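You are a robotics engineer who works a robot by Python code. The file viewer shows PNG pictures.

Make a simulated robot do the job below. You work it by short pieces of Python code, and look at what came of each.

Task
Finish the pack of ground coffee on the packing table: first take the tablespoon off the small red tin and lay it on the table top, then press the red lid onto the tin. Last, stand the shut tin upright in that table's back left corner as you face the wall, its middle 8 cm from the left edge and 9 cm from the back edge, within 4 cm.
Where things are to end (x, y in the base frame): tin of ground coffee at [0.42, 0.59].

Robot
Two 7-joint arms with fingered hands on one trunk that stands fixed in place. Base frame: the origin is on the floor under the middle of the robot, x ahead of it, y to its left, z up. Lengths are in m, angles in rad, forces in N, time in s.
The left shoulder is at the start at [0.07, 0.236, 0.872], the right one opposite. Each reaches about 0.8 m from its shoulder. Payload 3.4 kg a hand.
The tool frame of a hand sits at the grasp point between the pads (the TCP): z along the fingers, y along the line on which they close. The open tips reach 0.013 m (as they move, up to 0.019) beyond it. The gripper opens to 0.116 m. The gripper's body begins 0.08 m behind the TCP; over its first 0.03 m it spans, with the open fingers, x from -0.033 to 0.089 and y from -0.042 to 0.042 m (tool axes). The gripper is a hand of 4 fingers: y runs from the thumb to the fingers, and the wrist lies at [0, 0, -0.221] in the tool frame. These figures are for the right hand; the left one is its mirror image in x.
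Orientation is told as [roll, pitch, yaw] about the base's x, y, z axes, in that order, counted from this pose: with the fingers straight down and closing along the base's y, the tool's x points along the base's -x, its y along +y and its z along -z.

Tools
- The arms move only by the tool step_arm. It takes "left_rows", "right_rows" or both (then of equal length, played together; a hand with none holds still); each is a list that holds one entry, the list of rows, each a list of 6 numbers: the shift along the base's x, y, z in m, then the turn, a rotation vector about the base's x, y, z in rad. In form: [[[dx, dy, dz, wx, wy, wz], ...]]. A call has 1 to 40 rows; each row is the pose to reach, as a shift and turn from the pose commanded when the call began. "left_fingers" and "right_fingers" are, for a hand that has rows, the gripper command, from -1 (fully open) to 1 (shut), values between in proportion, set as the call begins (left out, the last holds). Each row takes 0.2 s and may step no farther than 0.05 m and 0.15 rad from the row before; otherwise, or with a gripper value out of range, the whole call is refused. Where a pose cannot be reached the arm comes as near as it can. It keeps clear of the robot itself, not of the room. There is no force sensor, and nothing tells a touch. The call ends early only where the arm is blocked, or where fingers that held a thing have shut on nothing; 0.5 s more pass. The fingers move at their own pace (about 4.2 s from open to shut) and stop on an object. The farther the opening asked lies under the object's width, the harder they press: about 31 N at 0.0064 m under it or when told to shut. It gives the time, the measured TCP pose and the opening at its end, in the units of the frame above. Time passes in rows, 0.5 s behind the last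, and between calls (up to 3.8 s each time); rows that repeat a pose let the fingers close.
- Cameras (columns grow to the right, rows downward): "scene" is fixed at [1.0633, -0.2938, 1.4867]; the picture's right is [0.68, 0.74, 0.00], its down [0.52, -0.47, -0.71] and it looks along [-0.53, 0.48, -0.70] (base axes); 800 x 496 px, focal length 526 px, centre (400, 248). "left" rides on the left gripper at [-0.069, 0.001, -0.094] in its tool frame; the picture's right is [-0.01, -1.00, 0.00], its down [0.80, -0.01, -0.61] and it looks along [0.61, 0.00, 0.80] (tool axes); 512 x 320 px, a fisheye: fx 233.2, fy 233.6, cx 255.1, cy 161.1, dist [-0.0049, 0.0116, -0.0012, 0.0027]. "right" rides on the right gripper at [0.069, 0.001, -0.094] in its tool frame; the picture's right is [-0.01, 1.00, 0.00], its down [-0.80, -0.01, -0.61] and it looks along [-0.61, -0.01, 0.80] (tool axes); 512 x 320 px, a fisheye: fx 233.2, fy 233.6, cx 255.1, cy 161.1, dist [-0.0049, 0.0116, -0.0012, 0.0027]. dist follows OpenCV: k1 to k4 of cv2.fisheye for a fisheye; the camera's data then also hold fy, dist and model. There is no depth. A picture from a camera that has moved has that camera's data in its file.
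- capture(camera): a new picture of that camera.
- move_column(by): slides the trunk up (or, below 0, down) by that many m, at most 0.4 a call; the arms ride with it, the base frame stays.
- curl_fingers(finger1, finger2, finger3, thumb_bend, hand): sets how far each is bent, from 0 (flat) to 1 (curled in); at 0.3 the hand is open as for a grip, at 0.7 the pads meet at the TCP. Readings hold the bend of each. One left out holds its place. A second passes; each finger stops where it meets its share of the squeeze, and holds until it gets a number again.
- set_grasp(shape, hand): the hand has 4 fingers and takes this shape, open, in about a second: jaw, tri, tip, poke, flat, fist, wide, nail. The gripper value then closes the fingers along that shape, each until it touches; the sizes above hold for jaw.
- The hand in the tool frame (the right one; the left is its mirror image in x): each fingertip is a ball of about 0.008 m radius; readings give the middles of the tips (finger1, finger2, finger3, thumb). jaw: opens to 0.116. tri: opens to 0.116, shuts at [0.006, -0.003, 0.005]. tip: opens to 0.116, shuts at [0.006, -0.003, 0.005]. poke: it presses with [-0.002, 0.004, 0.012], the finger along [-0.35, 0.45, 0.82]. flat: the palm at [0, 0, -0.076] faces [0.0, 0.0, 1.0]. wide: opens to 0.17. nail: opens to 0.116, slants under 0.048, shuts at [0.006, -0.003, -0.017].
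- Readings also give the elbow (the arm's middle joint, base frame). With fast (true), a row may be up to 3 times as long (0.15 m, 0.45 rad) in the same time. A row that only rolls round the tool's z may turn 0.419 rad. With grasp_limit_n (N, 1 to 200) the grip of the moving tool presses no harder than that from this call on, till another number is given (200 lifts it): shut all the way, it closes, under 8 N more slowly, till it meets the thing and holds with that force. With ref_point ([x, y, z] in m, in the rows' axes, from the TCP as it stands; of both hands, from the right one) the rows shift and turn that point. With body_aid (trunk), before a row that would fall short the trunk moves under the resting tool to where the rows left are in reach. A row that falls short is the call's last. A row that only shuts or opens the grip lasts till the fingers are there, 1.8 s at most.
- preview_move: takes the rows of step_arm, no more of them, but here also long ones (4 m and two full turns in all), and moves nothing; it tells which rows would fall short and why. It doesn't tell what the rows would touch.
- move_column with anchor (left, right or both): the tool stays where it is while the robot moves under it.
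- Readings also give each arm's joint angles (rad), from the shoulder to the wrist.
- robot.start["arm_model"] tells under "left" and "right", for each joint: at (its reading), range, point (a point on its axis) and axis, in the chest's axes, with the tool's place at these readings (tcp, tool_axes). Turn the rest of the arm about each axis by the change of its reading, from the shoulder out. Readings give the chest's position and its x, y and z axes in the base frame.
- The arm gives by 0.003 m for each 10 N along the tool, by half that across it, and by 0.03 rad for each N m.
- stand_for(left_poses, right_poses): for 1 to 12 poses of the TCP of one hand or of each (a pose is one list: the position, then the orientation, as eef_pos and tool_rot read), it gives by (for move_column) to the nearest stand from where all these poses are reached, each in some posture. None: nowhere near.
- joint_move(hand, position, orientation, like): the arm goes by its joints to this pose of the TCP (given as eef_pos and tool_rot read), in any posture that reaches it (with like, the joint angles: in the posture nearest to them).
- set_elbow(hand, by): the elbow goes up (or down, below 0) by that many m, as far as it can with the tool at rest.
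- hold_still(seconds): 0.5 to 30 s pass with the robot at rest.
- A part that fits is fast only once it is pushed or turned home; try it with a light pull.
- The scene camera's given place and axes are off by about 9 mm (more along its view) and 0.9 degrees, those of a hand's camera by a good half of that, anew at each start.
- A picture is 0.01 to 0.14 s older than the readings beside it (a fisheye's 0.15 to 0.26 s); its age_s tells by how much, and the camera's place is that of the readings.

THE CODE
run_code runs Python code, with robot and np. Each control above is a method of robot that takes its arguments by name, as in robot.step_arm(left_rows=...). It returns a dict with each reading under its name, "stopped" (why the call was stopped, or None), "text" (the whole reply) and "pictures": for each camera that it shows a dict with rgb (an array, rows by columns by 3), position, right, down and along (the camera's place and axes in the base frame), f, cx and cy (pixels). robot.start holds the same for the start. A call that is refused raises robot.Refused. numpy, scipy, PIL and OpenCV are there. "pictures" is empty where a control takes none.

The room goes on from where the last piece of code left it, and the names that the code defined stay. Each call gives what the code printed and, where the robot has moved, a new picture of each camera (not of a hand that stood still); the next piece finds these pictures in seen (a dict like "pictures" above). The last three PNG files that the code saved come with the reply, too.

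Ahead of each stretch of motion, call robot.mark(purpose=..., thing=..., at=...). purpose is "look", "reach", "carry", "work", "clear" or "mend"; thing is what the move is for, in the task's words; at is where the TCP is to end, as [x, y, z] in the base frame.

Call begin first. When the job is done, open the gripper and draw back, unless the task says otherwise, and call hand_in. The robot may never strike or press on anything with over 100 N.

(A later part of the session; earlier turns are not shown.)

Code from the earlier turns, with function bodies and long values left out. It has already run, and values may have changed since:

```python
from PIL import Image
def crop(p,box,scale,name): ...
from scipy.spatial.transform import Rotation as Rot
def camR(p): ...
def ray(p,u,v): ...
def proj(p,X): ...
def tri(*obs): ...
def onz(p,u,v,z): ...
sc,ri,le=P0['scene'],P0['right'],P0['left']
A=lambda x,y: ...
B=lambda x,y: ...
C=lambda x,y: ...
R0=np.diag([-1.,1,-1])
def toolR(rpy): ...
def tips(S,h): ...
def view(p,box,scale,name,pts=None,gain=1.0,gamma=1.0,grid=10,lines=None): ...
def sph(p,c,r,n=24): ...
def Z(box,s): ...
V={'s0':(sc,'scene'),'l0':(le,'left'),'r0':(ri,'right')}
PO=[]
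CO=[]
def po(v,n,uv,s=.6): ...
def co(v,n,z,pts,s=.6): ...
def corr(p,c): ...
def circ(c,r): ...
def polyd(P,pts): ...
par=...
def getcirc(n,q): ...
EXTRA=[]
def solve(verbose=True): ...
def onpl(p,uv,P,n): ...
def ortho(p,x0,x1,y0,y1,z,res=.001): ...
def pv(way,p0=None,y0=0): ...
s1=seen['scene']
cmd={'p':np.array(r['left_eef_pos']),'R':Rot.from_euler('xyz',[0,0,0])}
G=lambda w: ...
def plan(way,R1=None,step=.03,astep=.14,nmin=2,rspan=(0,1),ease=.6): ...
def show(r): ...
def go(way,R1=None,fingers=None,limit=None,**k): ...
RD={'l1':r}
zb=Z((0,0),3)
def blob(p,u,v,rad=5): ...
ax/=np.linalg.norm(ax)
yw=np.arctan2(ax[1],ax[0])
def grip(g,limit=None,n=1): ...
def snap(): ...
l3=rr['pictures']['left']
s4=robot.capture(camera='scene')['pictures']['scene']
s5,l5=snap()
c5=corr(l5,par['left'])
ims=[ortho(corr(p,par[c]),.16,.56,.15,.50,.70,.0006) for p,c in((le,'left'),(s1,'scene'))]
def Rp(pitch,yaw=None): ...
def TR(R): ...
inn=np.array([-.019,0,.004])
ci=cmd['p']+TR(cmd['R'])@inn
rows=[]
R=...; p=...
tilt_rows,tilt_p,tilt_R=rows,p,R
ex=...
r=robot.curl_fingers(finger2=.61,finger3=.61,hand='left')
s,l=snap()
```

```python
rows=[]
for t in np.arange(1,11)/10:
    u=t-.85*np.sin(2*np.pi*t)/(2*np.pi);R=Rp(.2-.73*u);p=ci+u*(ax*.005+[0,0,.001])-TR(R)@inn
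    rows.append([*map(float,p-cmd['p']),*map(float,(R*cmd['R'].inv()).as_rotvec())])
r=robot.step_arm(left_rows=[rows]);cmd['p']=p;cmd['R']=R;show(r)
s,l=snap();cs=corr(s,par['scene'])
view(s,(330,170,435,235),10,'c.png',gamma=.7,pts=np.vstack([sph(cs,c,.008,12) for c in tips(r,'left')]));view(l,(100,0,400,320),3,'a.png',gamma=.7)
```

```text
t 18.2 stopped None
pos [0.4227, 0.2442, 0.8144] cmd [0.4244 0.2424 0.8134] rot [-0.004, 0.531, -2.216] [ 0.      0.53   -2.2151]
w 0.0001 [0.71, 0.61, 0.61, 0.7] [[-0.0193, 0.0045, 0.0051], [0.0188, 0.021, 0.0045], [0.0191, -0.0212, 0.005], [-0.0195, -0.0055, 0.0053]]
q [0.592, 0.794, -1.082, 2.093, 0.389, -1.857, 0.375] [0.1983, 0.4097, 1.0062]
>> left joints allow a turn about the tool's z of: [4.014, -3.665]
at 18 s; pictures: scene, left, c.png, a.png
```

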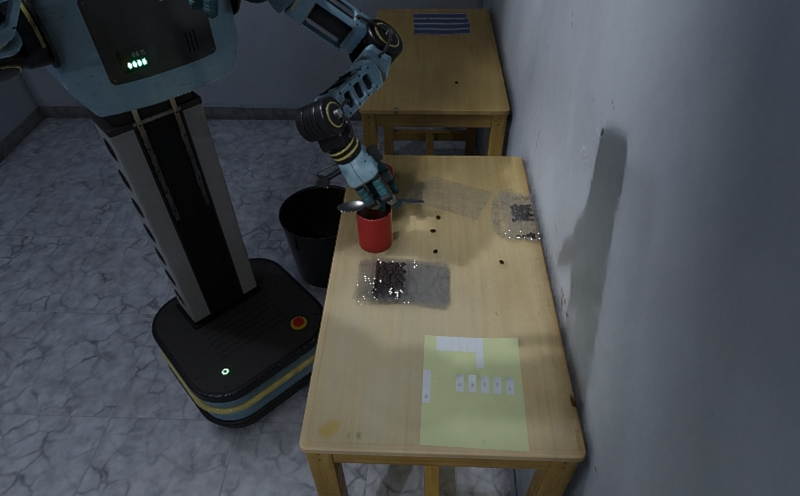

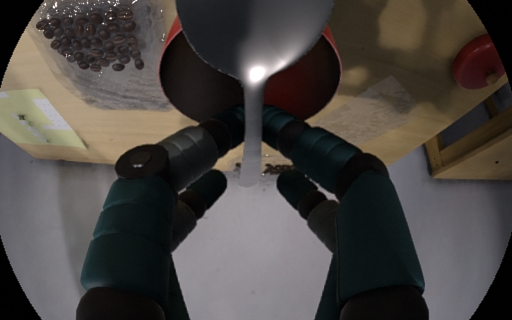

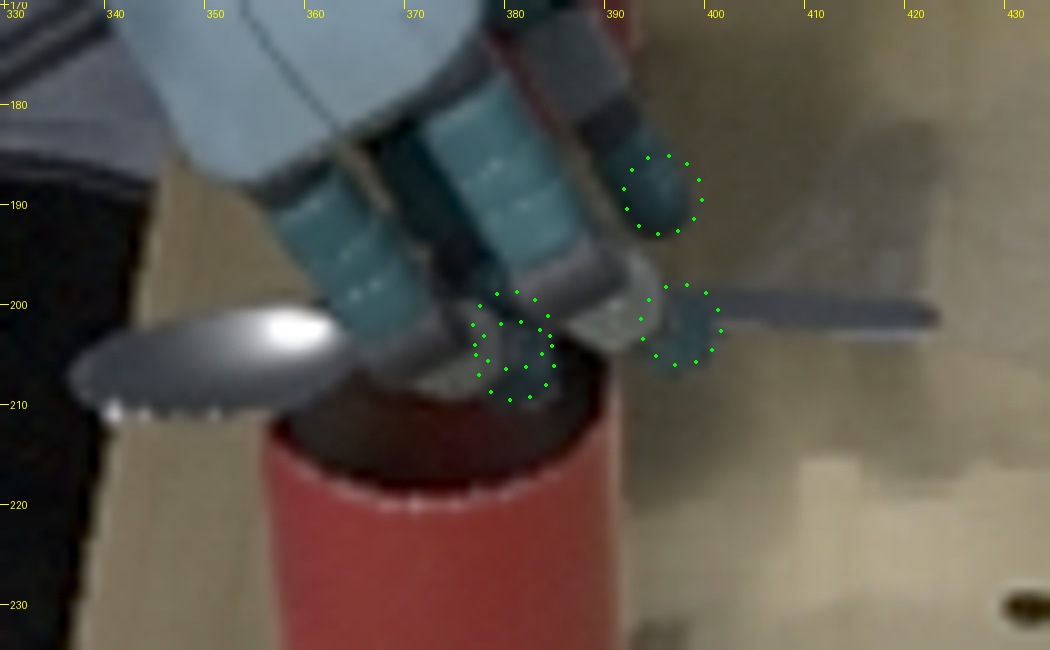

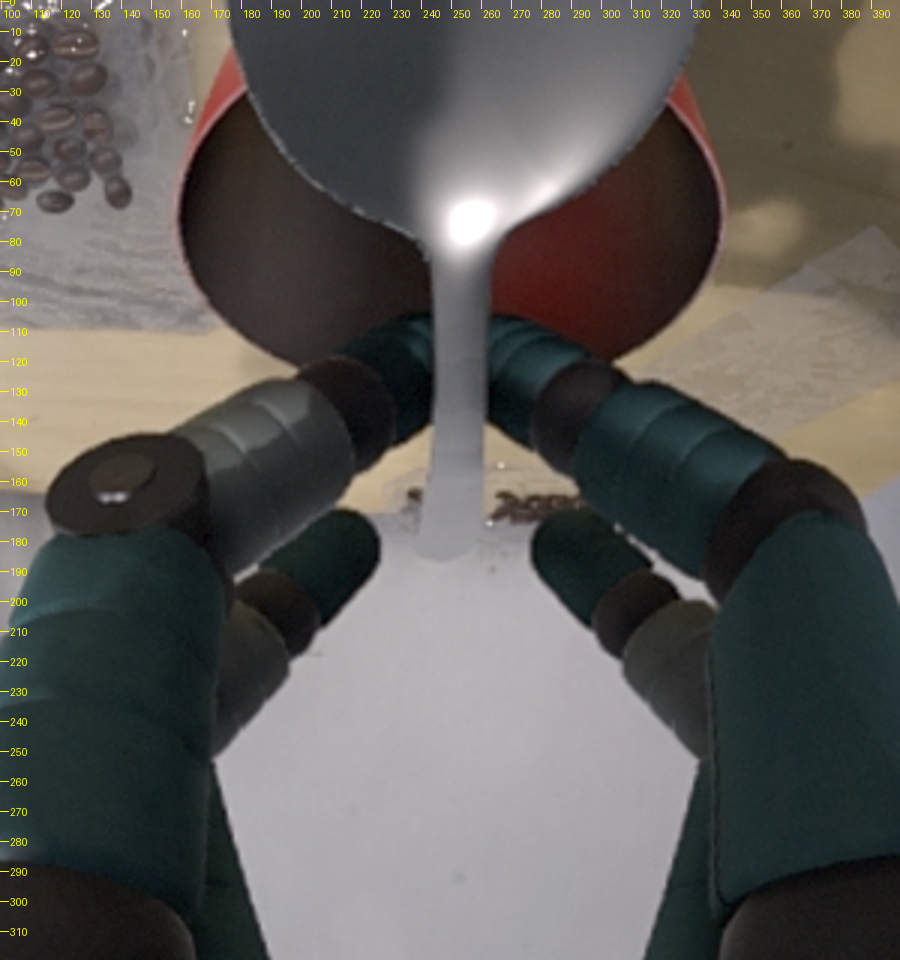

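```python
l6=l;RD['l6']=r
r=robot.curl_fingers(finger2=.688,finger3=.688,hand='left');show(r)
s,l=snap();cs=corr(s,par['scene'])
view(s,(330,170,435,235),10,'c.png',gamma=.7,pts=np.vstack([sph(cs,c,.008,12) for c in tips(r,'left')]));view(l,(150,0,350,240),4,'a.png',gamma=.7)
```

```text
t 19.2 stopped None
pos [0.4228, 0.2442, 0.8146] cmd [0.4244 0.2424 0.8134] rot [-0.004, 0.531, -2.216] [ 0.      0.53   -2.2151]
w 0.0001 [0.71, 0.67, 0.67, 0.7] [[-0.0193, 0.0045, 0.0051], [0.0197, 0.0117, 0.0043], [0.0193, -0.0122, 0.0054], [-0.0195, -0.0055, 0.0053]]
q [0.592, 0.794, -1.08, 2.093, 0.389, -1.857, 0.375] [0.1996, 0.4131, 1.0059]
at 19 s; pictures: scene, c.png, a.png
```

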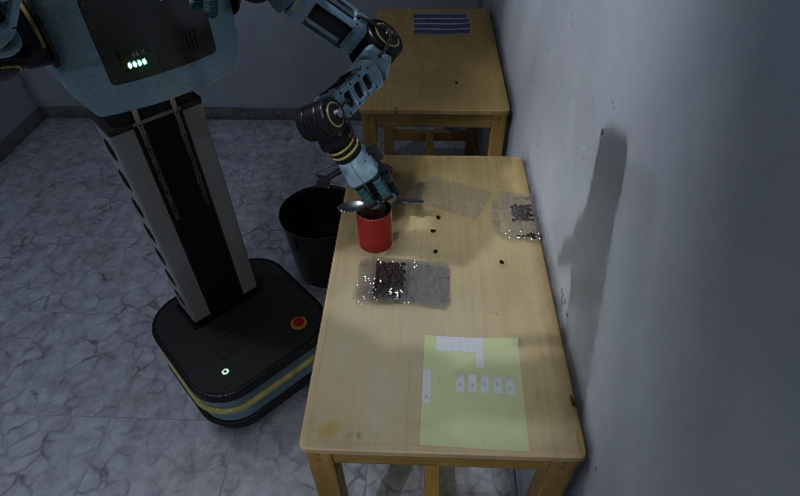

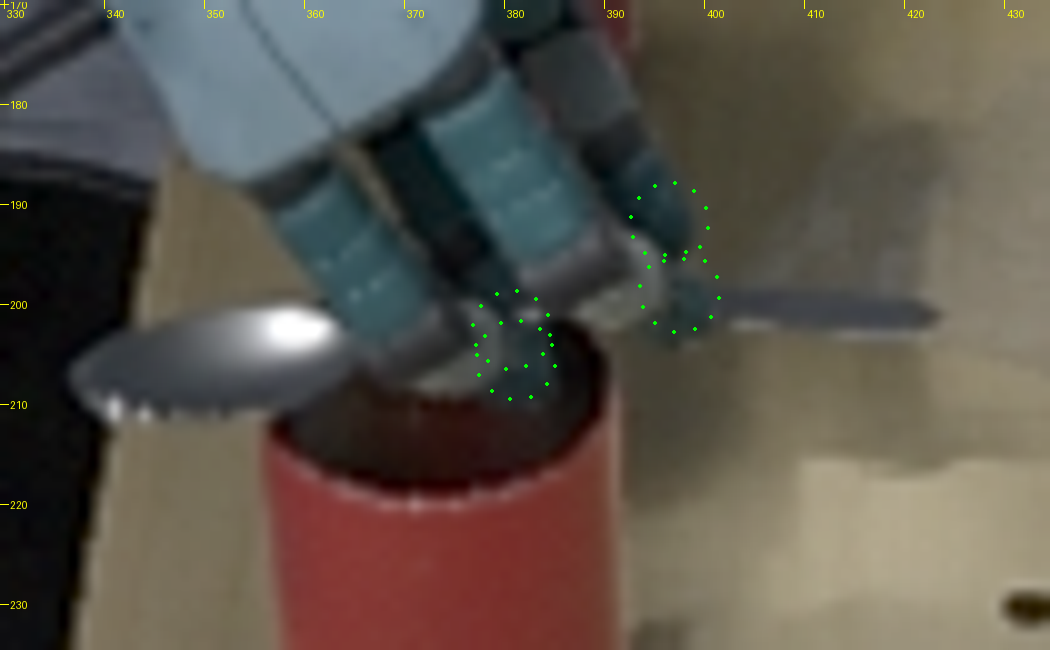

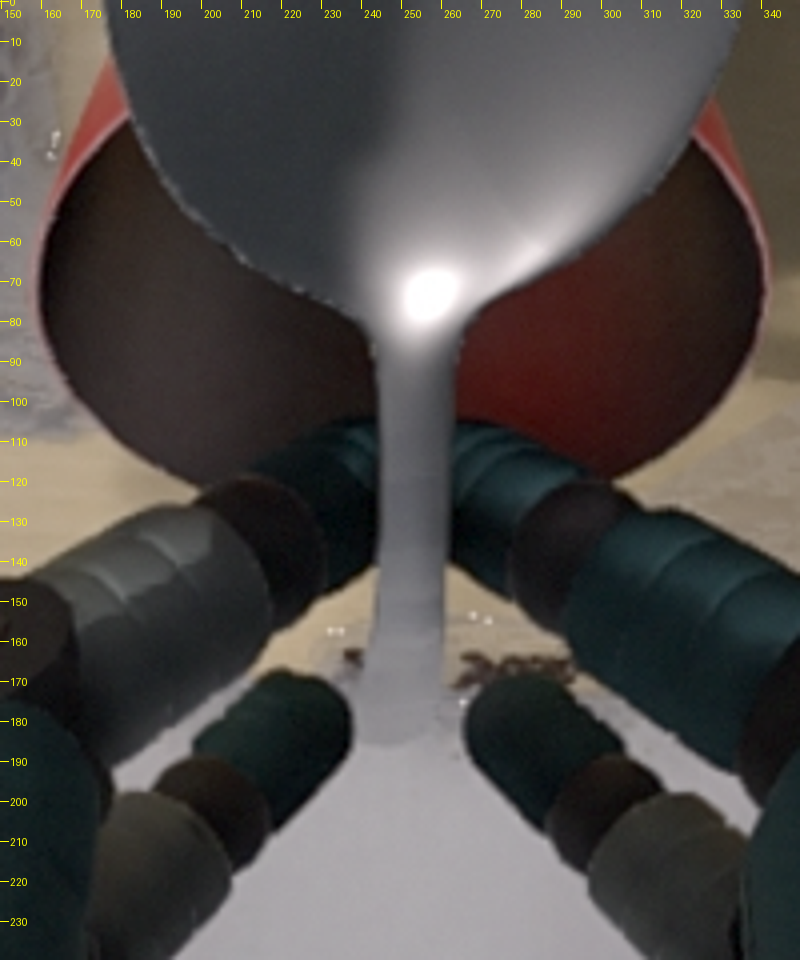

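```python
robot.mark(purpose='carry',thing='tablespoon',at=[.36,.33,.721])
r=go([cmd['p']+[0,0,.025]],Rp(-.42),step=.008,ease=.95)
s,l=snap();cs=corr(s,par['scene'])
view(s,(330,160,435,235),10,'c.png',gamma=.7,pts=np.vstack([sph(cs,c,.008,12) for c in tips(r,'left')]));view(l,(150,0,350,240),4,'a.png',gamma=.7)
```

```text
t 20.9 stopped None
pos [0.4246, 0.2433, 0.8407] cmd [0.4244 0.2424 0.8384] rot [-0.005, 0.422, -2.217] [ 0.      0.42   -2.2151]
w 0.0001 [0.71, 0.68, 0.68, 0.7] [[-0.0193, 0.0045, 0.0051], [0.0185, 0.0111, 0.0049], [0.0182, -0.0114, 0.0054], [-0.0195, -0.0055, 0.0053]]
q [0.609, 0.831, -0.972, 2.128, 0.562, -1.871, 0.326] [0.2006, 0.4241, 1.0163]
>> left joints allow a turn about the tool's z of: [3.665, -3.665]
at 21 s; pictures: scene, left, c.png, a.png
```

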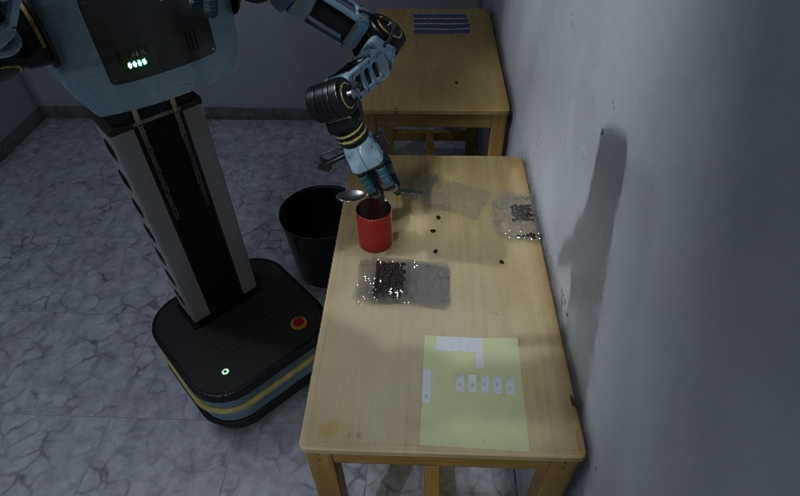

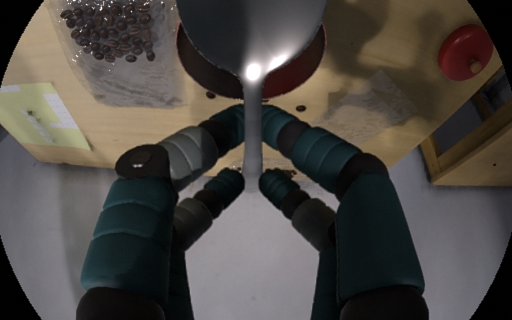

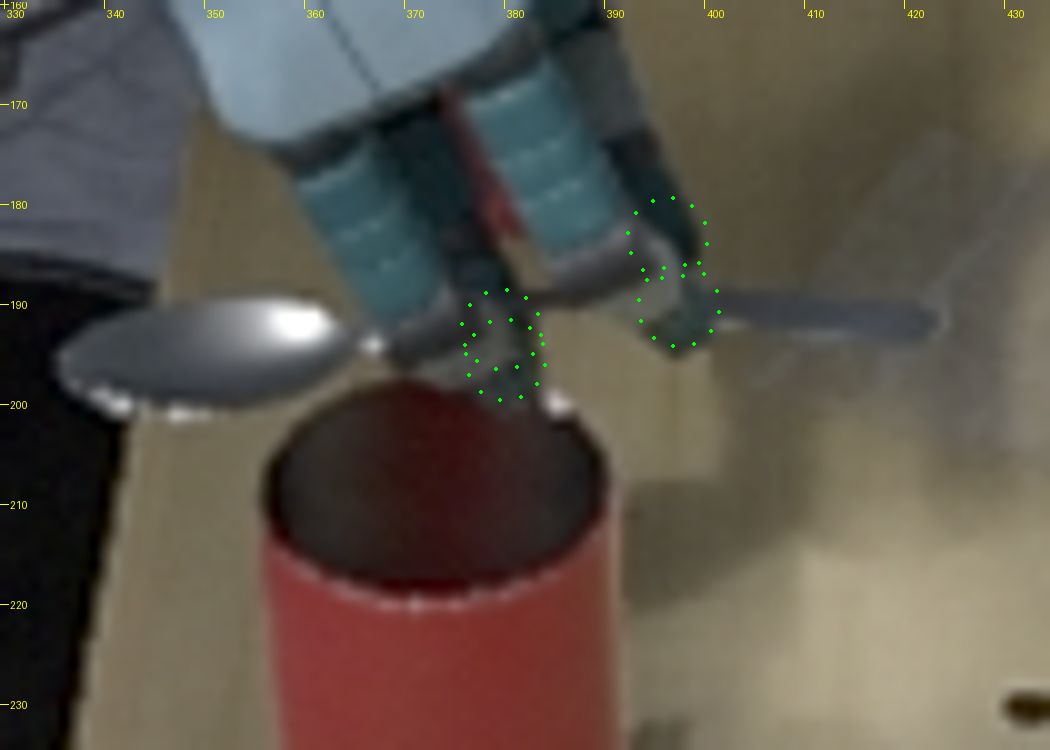

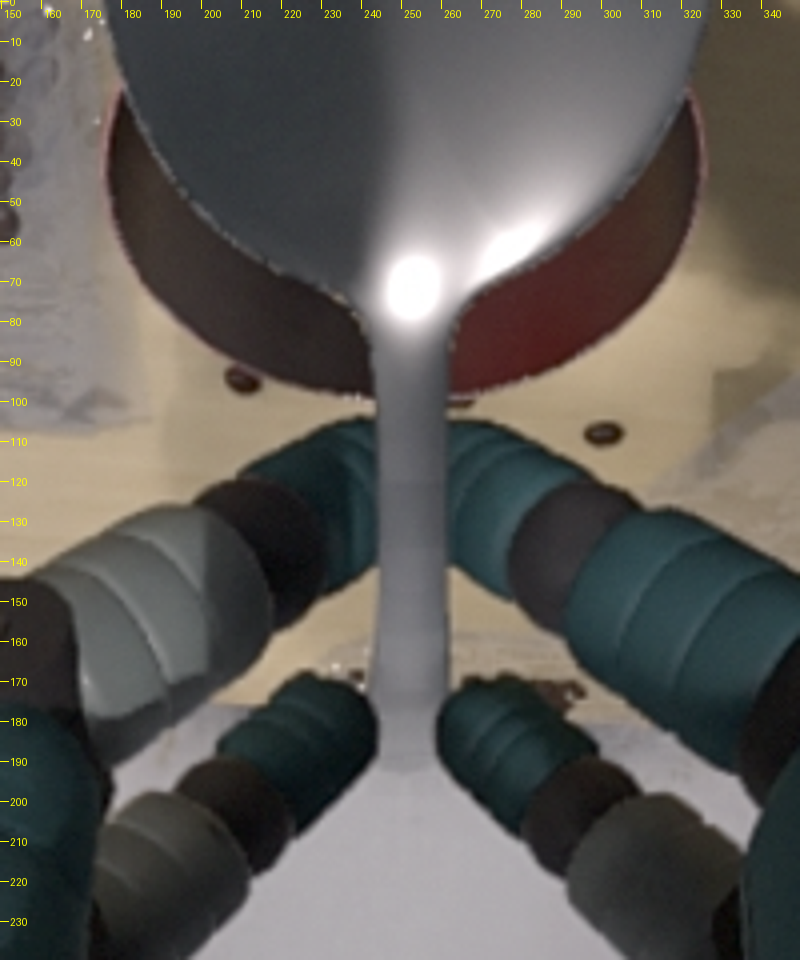

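```python
way=[[.388,.293,.833],[.363,.327,.785],[.360,.3305,.7208]];R1=Rp(-.395,.40)
rows,_,_=plan(way,R1,step=.02,ease=.95,rspan=(0,.85));t=robot.preview_move(left_rows=[rows])['text'];print(len(rows),t)
if t.startswith('every'):
    r=go(way,R1,step=.02,ease=.95,rspan=(0,.85))
    s,l=snap();cs=corr(s,par['scene']);print(tips(r,'left'))
    view(s,(345,160,450,245),10,'c.png',gamma=.7);view(l,(100,0,400,240),4,'a.png',gamma=.7)
```

```text
22 every row is in reach
left fingertips at the last pose, as now bent (base frame): [[0.346, 0.321, 0.71], [0.381, 0.328, 0.725], [0.373, 0.349, 0.725], [0.342, 0.33, 0.71]]
t 25.6 stopped None
pos [0.3603, 0.3316, 0.7217] cmd [0.36   0.3305 0.7208] rot [0.003, 0.392, -2.743] [ 0.      0.395  -2.7416]
w 0.0001 [0.71, 0.68, 0.68, 0.7] [[-0.0193, 0.0045, 0.0051], [0.0185, 0.0111, 0.0049], [0.0182, -0.0114, 0.0054], [-0.0195, -0.0055, 0.0053]]
q [0.241, 1.309, -1.065, 2.145, 0.393, -1.044, -0.021] [0.108, 0.493, 1.0827]
>> left joints allow a turn about the tool's z of: [3.142, -4.538]
[[0.3474 0.3213 0.7096]
 [0.3821 0.3287 0.7243]
 [0.3733 0.3494 0.7236]
 [0.3434 0.3304 0.7093]]
at 26 s; pictures: scene, left, c.png, a.png
```

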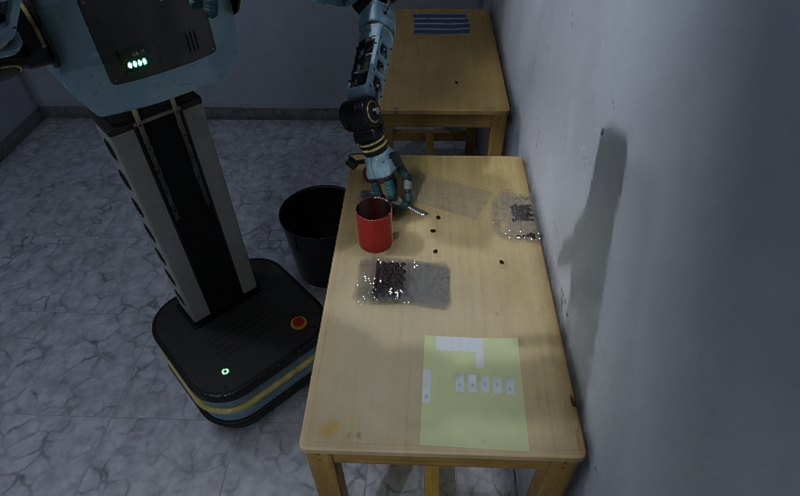

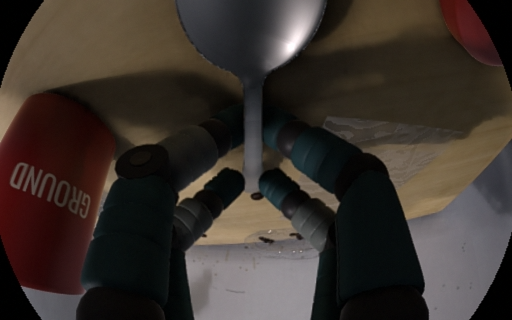

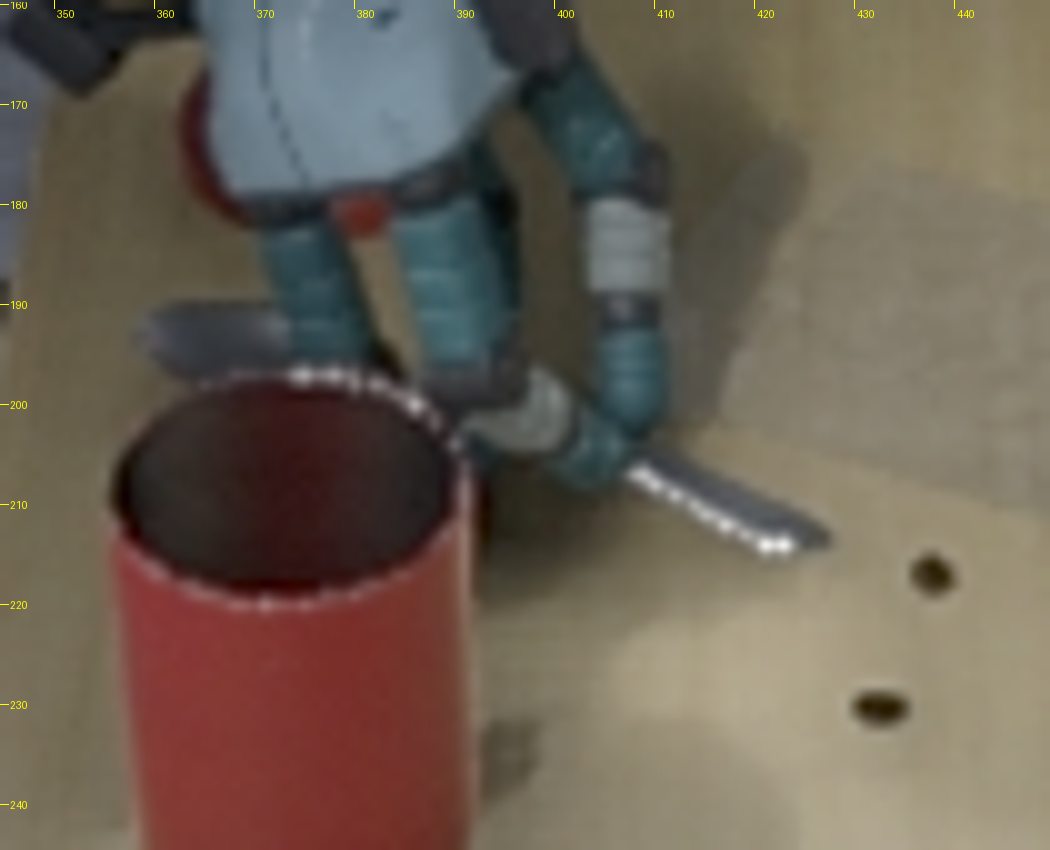

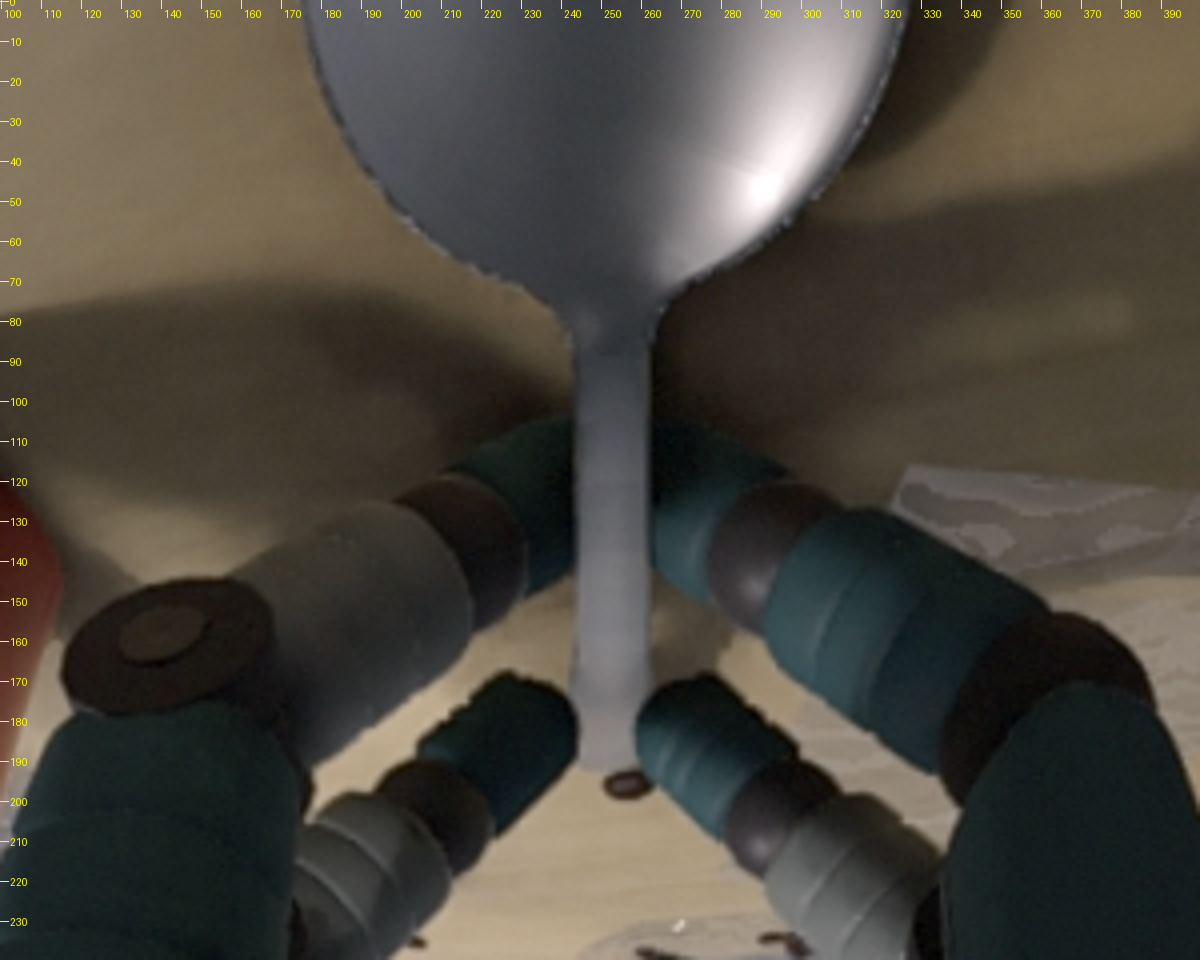

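```python
l7=l;RD['l7']=r;c7=corr(l7,par['left']);print(proj(c7,par['T_bean1']))
view(l7,(0,0,512,320),3,'a.png',gamma=.6,grid=20,pts=np.vstack([proj(c7,getcirc('rim',par))[::5],proj(c7,getcirc('base',par))[::5],proj(c7,getcirc('lid',par))[::3],proj(c7,[par[k] for k in par if k.startswith('T_') or k=='knob'])]))
print(tri((cs,427.6,213.7),(c7,251,192.5)))
```

```text
[[255.9232 196.9034]]
(array([0.4259, 0.3589, 0.7078]), array([0.0004, 0.0004]))
at 26 s; pictures: a.png
```

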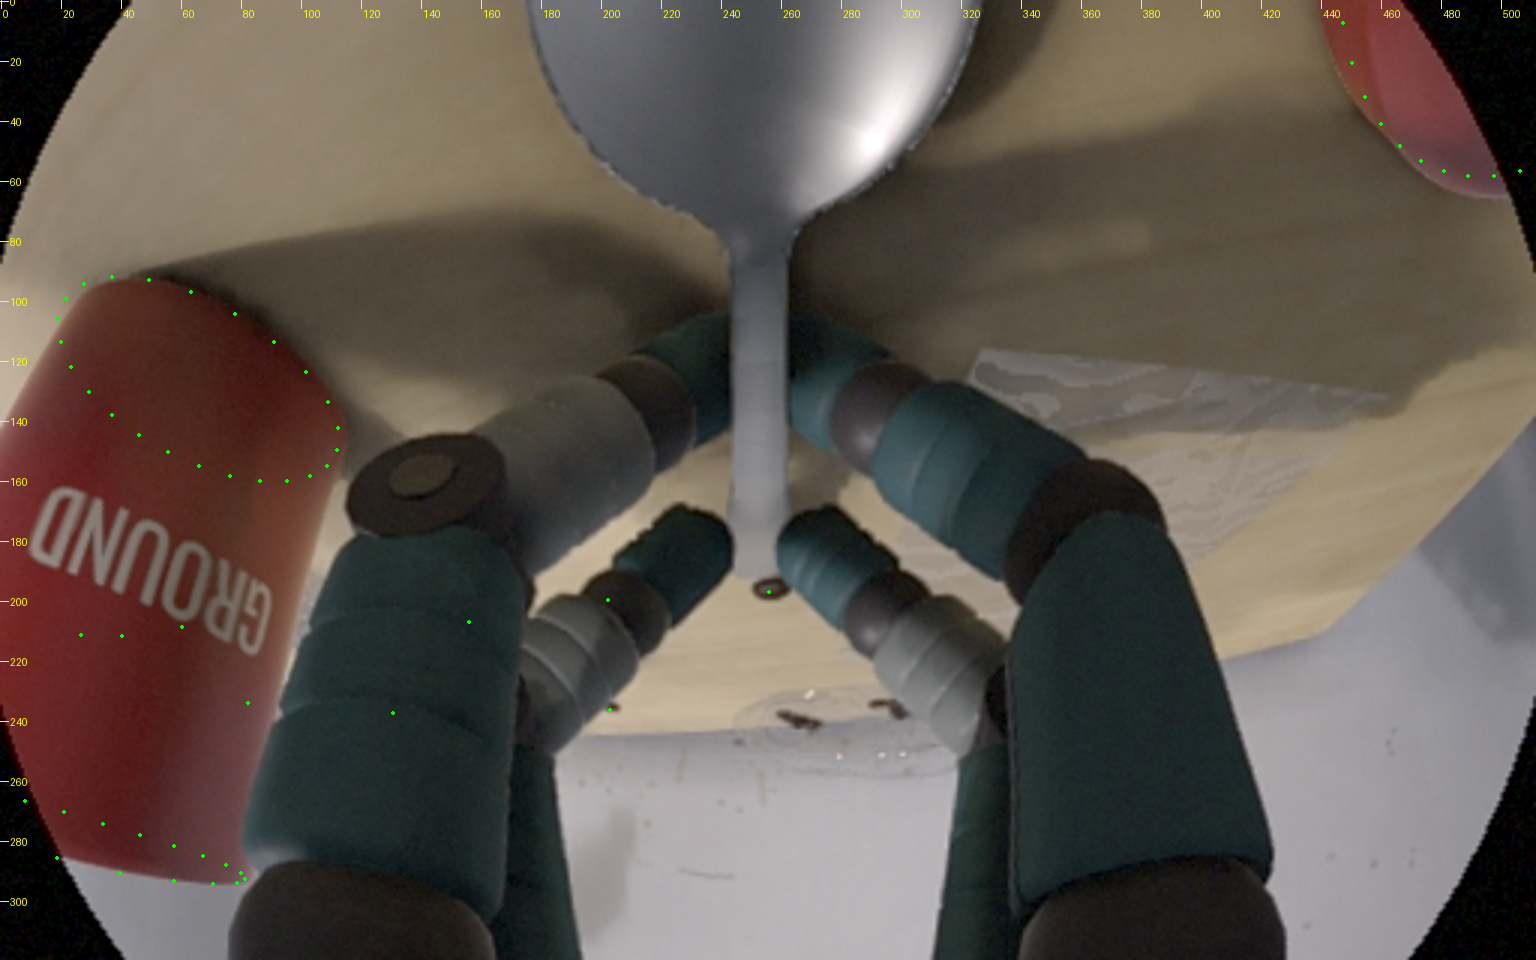

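```python
robot.mark(purpose='clear',thing='tablespoon',at=[.36,.3305,.7193])
r=go([cmd['p']+[0,0,-.0015]],fingers=G(.032),nmin=5,ease=0)
s,l=snap()
view(s,(345,160,450,245),10,'c.png',gamma=.7);view(l,(100,0,400,240),4,'a.png',gamma=.7)
```

```text
t 27.7 stopped None
pos [0.358, 0.3298, 0.7209] cmd [0.36   0.3305 0.7193] rot [0.003, 0.392, -2.741] [ 0.      0.395  -2.7416]
w 0.0329 [0.59, 0.59, 0.59, 0.58] [[-0.019, 0.0239, 0.0054], [0.0188, 0.0237, 0.0054], [0.0192, -0.0246, 0.0053], [-0.0174, -0.0239, 0.0029]]
q [0.239, 1.307, -1.065, 2.143, 0.393, -1.042, -0.021] [0.108, 0.493, 1.0827]
>> left joints allow a turn about the tool's z of: [3.142, -4.538]
at 28 s; pictures: scene, left, c.png, a.png
```

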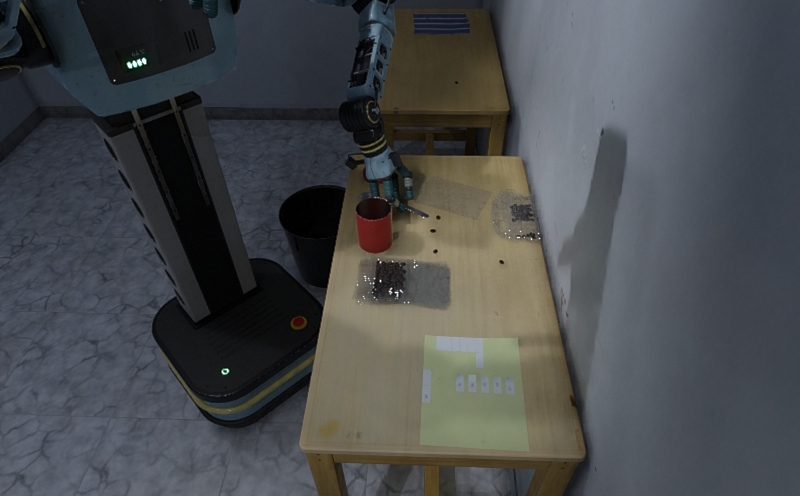

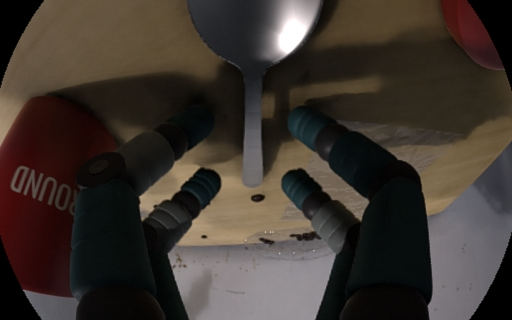

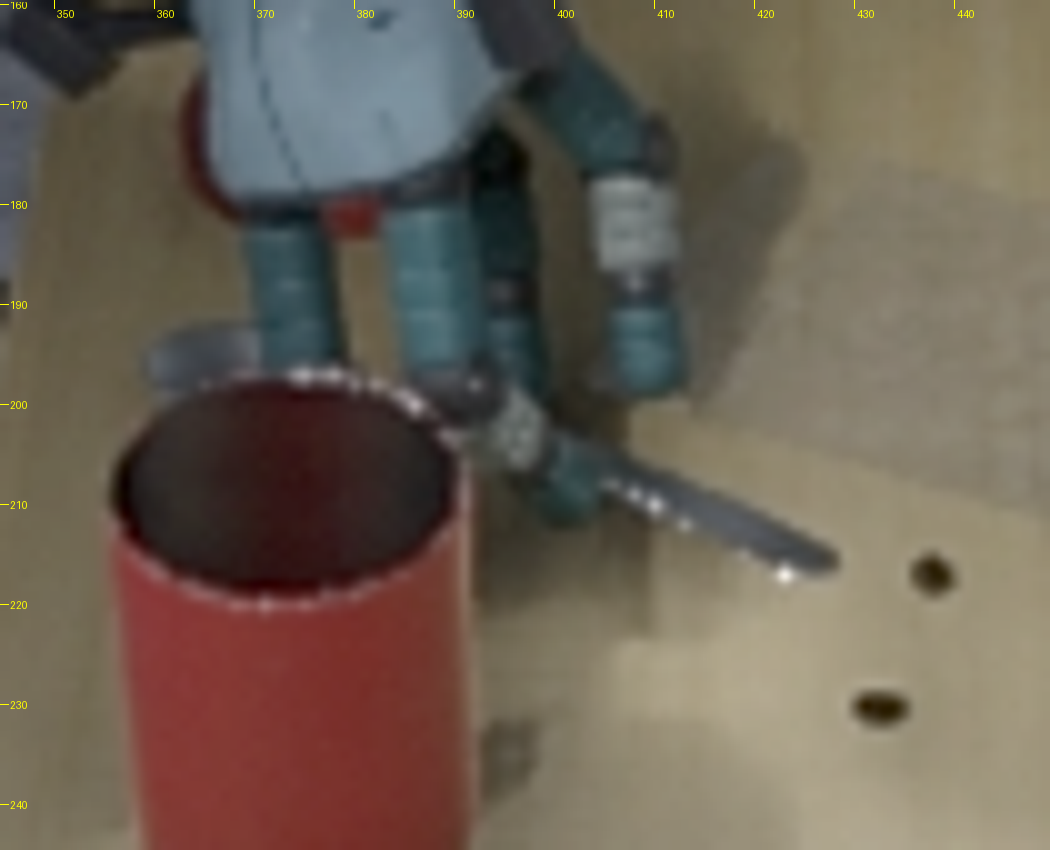

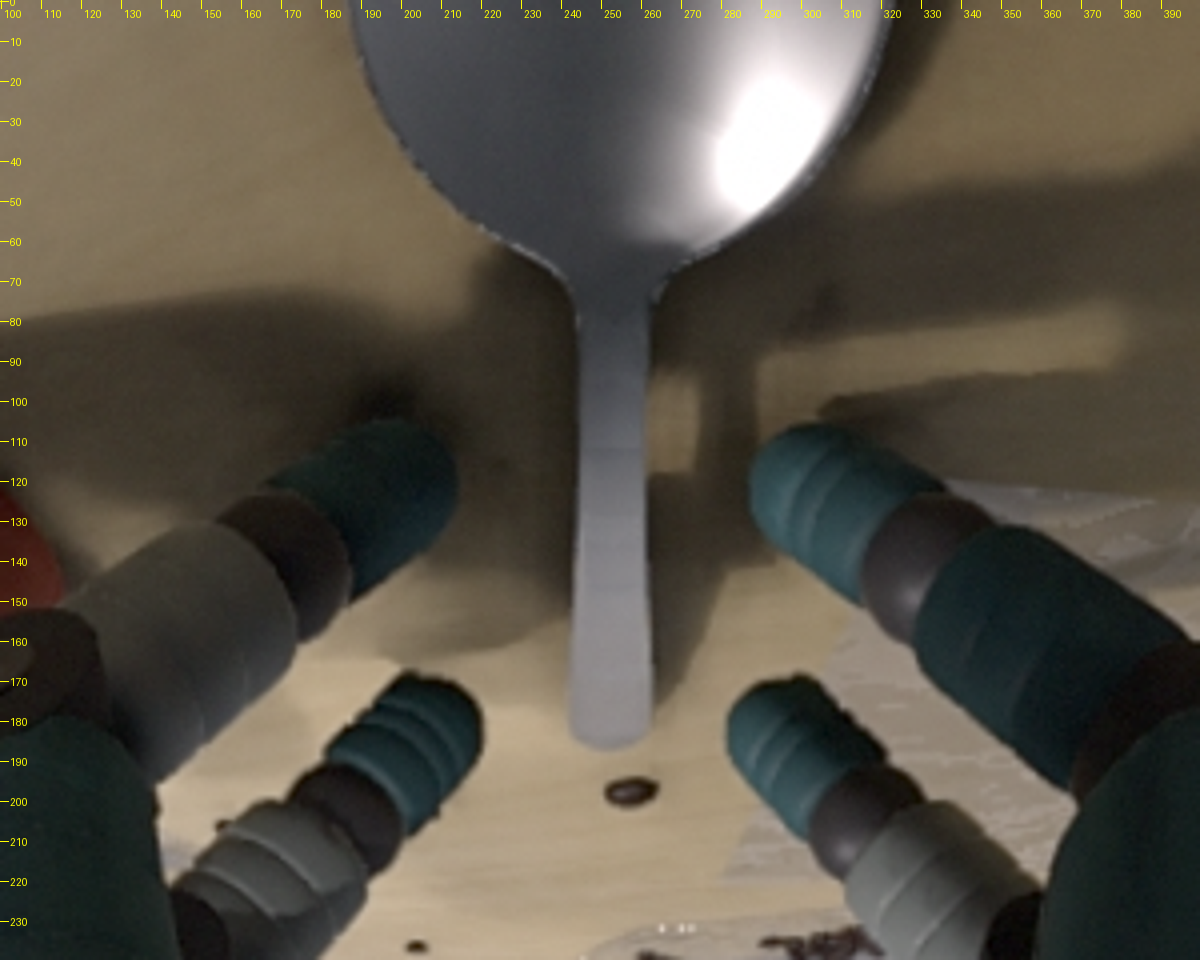

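```python
l8=l;RD['l8']=r
YL=.83
way=[[.352,.331,.75],[.29,.358,.768],[.2255,.3817,.755]];R1=Rp(0,YL)
rows,_,_=plan(way,R1,step=.03,ease=1,rspan=(0.1,.85));t=robot.preview_move(left_rows=[rows])['text'];print(len(rows),t)
if t.startswith('every'):
    robot.mark(purpose='reach',thing='red lid',at=[.2255,.3817,.714])
    r=go(way,R1,fingers=G(.092),step=.03,ease=1,rspan=(0.1,.85))
    s,l=snap();cs=corr(s,par['scene']);cl=corr(l,par['left'])
    view(s,(345,130,450,225),10,'c.png',gamma=.7,pts=np.vstack([sph(cs,c,.008,12) for c in tips(r,'left')]));view(l,(150,20,350,220),5,'a.png',gamma=.7,pts=np.vstack([proj(cl,getcirc('lid',par))[::4],proj(cl,par['knob'])]))
```

```text
13 every row is in reach
left fingertips at the last pose, as now bent (base frame): [[0.23, 0.352, 0.751], [0.255, 0.38, 0.751], [0.22, 0.412, 0.751], [0.195, 0.385, 0.752]]
t 31.1 stopped None
pos [0.2244, 0.3837, 0.7579] cmd [0.2255 0.3817 0.755 ] rot [-0.002, -0.003, -2.31] [ 0.      0.     -2.3116]
w 0.0928 [0.38, 0.39, 0.38, 0.38] [[-0.0189, 0.054, 0.0056], [0.0182, 0.0535, 0.0051], [0.019, -0.0554, 0.0047], [-0.0182, -0.0542, 0.0051]]
q [0.173, 1.812, -1.122, 2.314, 1.011, -0.742, 0.093] [0.0765, 0.5081, 1.2118]
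>> left joints allow a turn about the tool's z of: [4.887, -2.967]
at 31 s; pictures: scene, left, c.png, a.png
```

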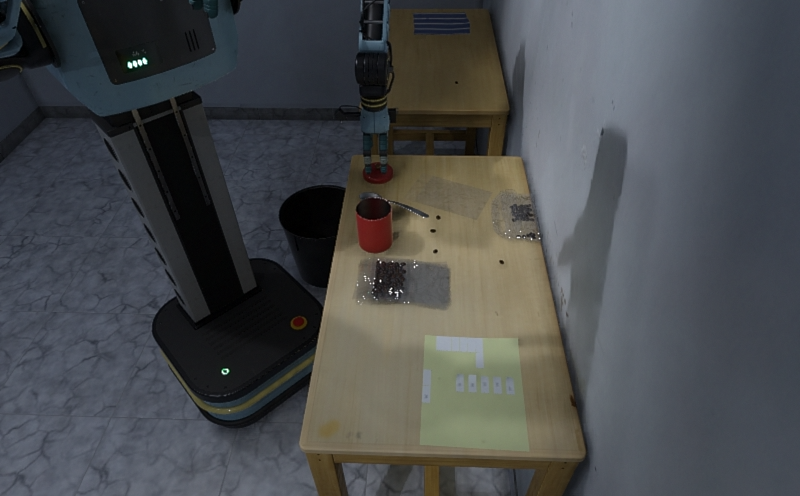

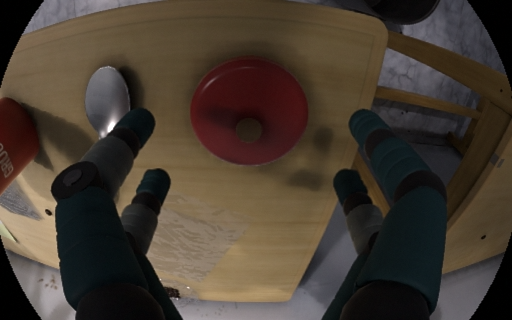

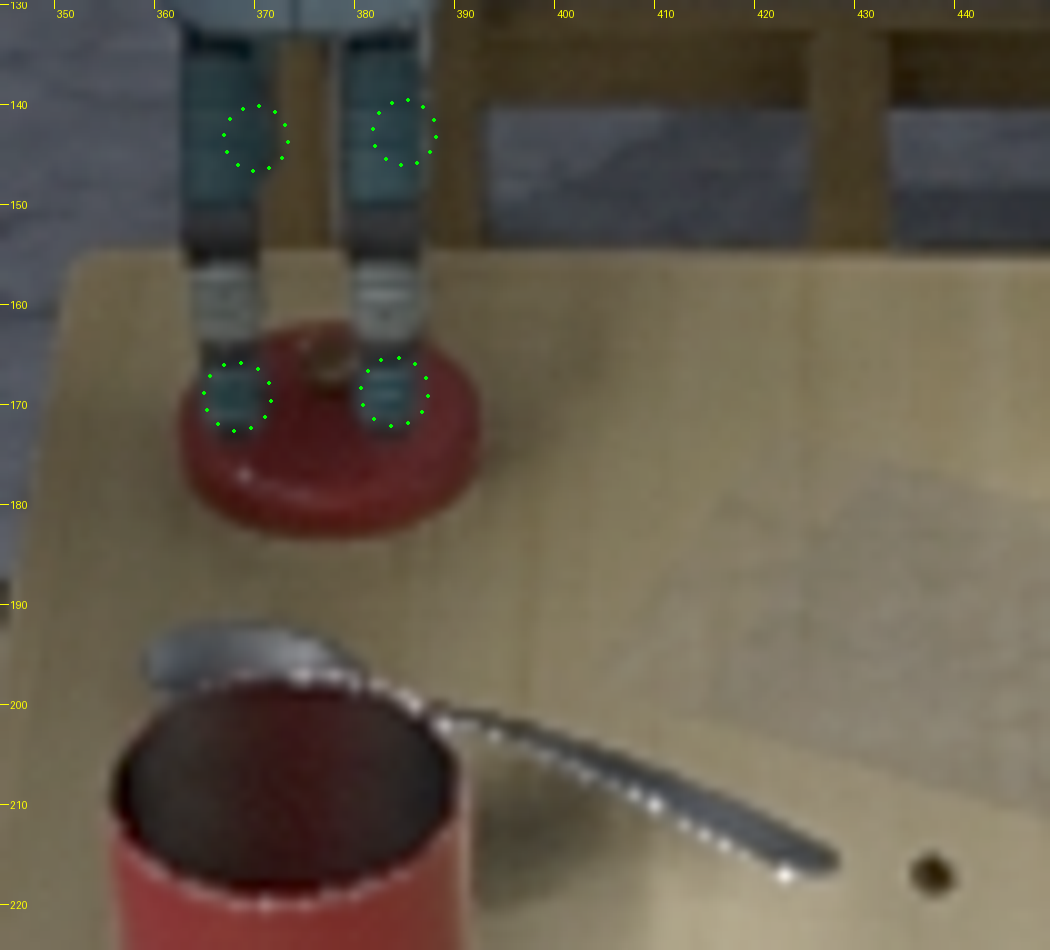

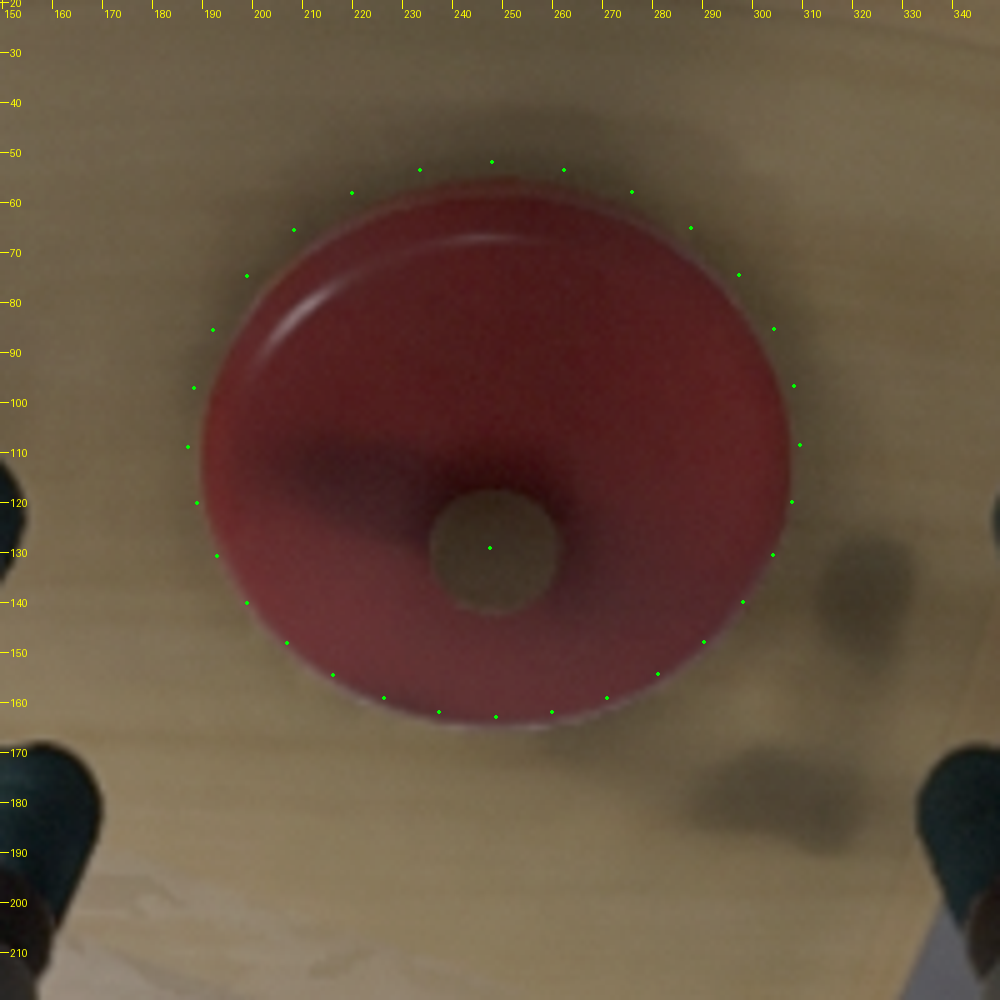

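```python
l9=l;RD['l9']=r;V['l9']=(l9,'left');V['l7']=(l7,'left')
from scipy.spatial import ConvexHull
z9=Z((150,20),5)
LO=[(v,pts,.7) for v,n,pts,s_ in CO if n=='lid'];CO[:]=[o for o in CO if o[1]!='lid']
LO.append(('l9',np.array([z9(*q) for q in [(200,460),(215,375),(255,300),(320,233),(400,192),(490,177),(580,190),(665,232),(735,300),(778,385),(792,460),(780,545),(735,625),(660,688),(580,720),(495,730),(410,720),(330,686),(262,628),(215,545)]]),.7))
LO.append(('l3',np.array([zb(*q) for q in [(1308,370),(1322,313),(1350,277),(1385,264),(1420,277),(1443,312),(1449,355),(1436,405),(1405,443),(1368,458),(1335,445),(1314,412)]]),.8))
LO.append(('l7',np.array([zb(*q) for q in [(1323,8),(1335,58),(1360,105),(1400,152),(1440,183),(1490,198)]]),1.5))
po('l9','knob',z9(494,551));po('l7','T_bean1',(256.3,195.8));po('l9','T_bean1',blob(l9,48,212,7),.8)
co('l7','base',zb,[(105,281),(150,277),(210,298),(275,340),(325,390),(345,430)],1);co('l7','rim',zb,[(70,860),(130,872),(200,883)],1)
def lidsil(cam,c,hs,R,Rm=np.eye(3)):
    P=np.vstack([circ([0,0,0],R),circ([0,0,hs],R),circ([0,0,hs+.002],R-.002)])@Rm.T+c
    uv=proj(cam,P);H=ConvexHull(uv).vertices;return uv[np.r_[H,H[0]]]
par['lid']=np.array([.2255,.3817,.008,.039])
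def ex_lid(q,C):
    o=[(v+'lid',polyd(lidsil(C[v],np.array([*q['lid'][:2],q['h'][0]]),q['lid'][2],q['lid'][3]),pts)/s_) for v,pts,s_ in LO]
    return o+[('kc',(q['knob'][:2]-q['lid'][:2])/.0002)]
EXTRA[:]=[ex_lid]
CC=solve()
for k in par:
    if k.startswith('v_'): print(k,par[k])
view(l6,(430,20,512,110),10,'a.png',gamma=.6)
```

```text
scene [-0.0053 -0.0032  0.0006  0.0005 -0.0072  0.0111] +- [0.0028 0.0023 0.0027 0.0023 0.0026 0.0023]
left [-0.0003 -0.0034  0.0085  0.0008  0.0119  0.0056] +- [0.0006 0.0007 0.0007 0.0024 0.0022 0.0022]
right [ 0.0021 -0.0004  0.0085  0.01    0.0003  0.0073] +- [0.0015 0.0016 0.0011 0.003  0.0028 0.0032]
h [0.7001] +- [0.0008]
tin [0.4065 0.2182 0.7939 0.0367] +- [0.0004 0.0004 0.0008 0.0001]
lid [0.2263 0.3821 0.0114 0.0381] +- [0.0006 0.0006 0.0008 0.0003]
knob [0.2263 0.3821 0.727 ] +- [0.0006 0.0006 0.001 ]
neck [0.39   0.1959 0.7985] +- [0.001 0.001 0.002]
btip [0.3513 0.1492 0.8024] +- [0.0017 0.0017 0.0025]
hend [0.4598 0.2887 0.7811] +- [0.0009 0.0012 0.0016]
[('pleft', np.float64(2.0)), ('l9T_bean1', np.float64(73.1)), ('l1rim', np.float64(2.1))]
v_l0 [ 0.0001  0.     -0.      0.0004  0.0006  0.0012]
v_r0 [ 0.     -0.      0.      0.0013  0.      0.0008]
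v_r1 [-0.      0.      0.     -0.0004  0.     -0.0001]
v_l1 [ 0.0002  0.0005  0.0004 -0.0003 -0.0001  0.0006]
v_l3 [-0.0001 -0.0008  0.0002  0.0003 -0.0004  0.001 ]
v_l9 [-0.0001  0.0002 -0.0001 -0.0007  0.0007 -0.003 ]
v_l7 [-0.0001 -0.0001 -0.0004  0.0004  0.0001  0.0003]
at 31 s; pictures: a.png
```

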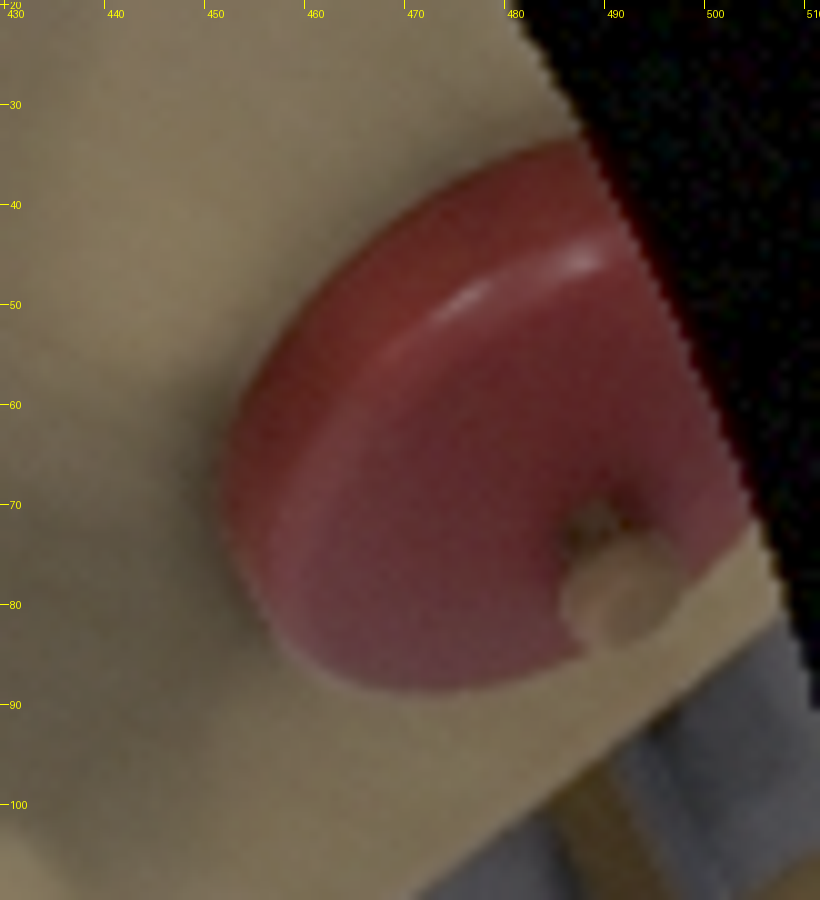

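```python
PO[:]=[o for o in PO if not(o[0]=='l9' and o[1]=='T_bean1')]
CC=solve(False);print(par['lid'],par['h'],par['tin'],par['left'])
r=go([[par['lid'][0]+.0007,par['lid'][1]-.0012,.7127]],step=.018,ease=1)
s,l=snap();cs=corr(s,par['scene']);cl=corr(l,par['left']);print(tips(r,'left'))
view(s,(345,130,450,225),8,'c.png',gamma=.7);view(l,(110,20,400,240),4,'a.png',gamma=.7,pts=lidsil(cl,np.array([*par['lid'][:2],par['h'][0]]),*par['lid'][2:])[::4])
```

```text
[0.2263 0.3819 0.0114 0.0381] [0.6999] [0.4065 0.2182 0.7938 0.0367] [-0.0002 -0.0035  0.0087  0.0009  0.0114  0.0061]
t 32.4 stopped None
pos [0.2267, 0.3812, 0.7137] cmd [0.227  0.3807 0.7127] rot [-0.003, -0.003, -2.312] [ 0.      0.     -2.3116]
w 0.0928 [0.38, 0.39, 0.38, 0.38] [[-0.0189, 0.054, 0.0056], [0.0182, 0.0535, 0.0051], [0.019, -0.0554, 0.0047], [-0.0182, -0.0542, 0.0051]]
q [0.138, 1.658, -1.141, 2.189, 0.916, -0.749, 0.113] [0.0821, 0.5088, 1.1702]
>> left joints allow a turn about the tool's z of: [3.142, -2.793]
[[0.2537 0.3308 0.708 ]
 [0.2784 0.3585 0.7084]
 [0.1986 0.4326 0.7091]
 [0.1744 0.4044 0.7088]]
at 32 s; pictures: scene, left, c.png, a.png
```

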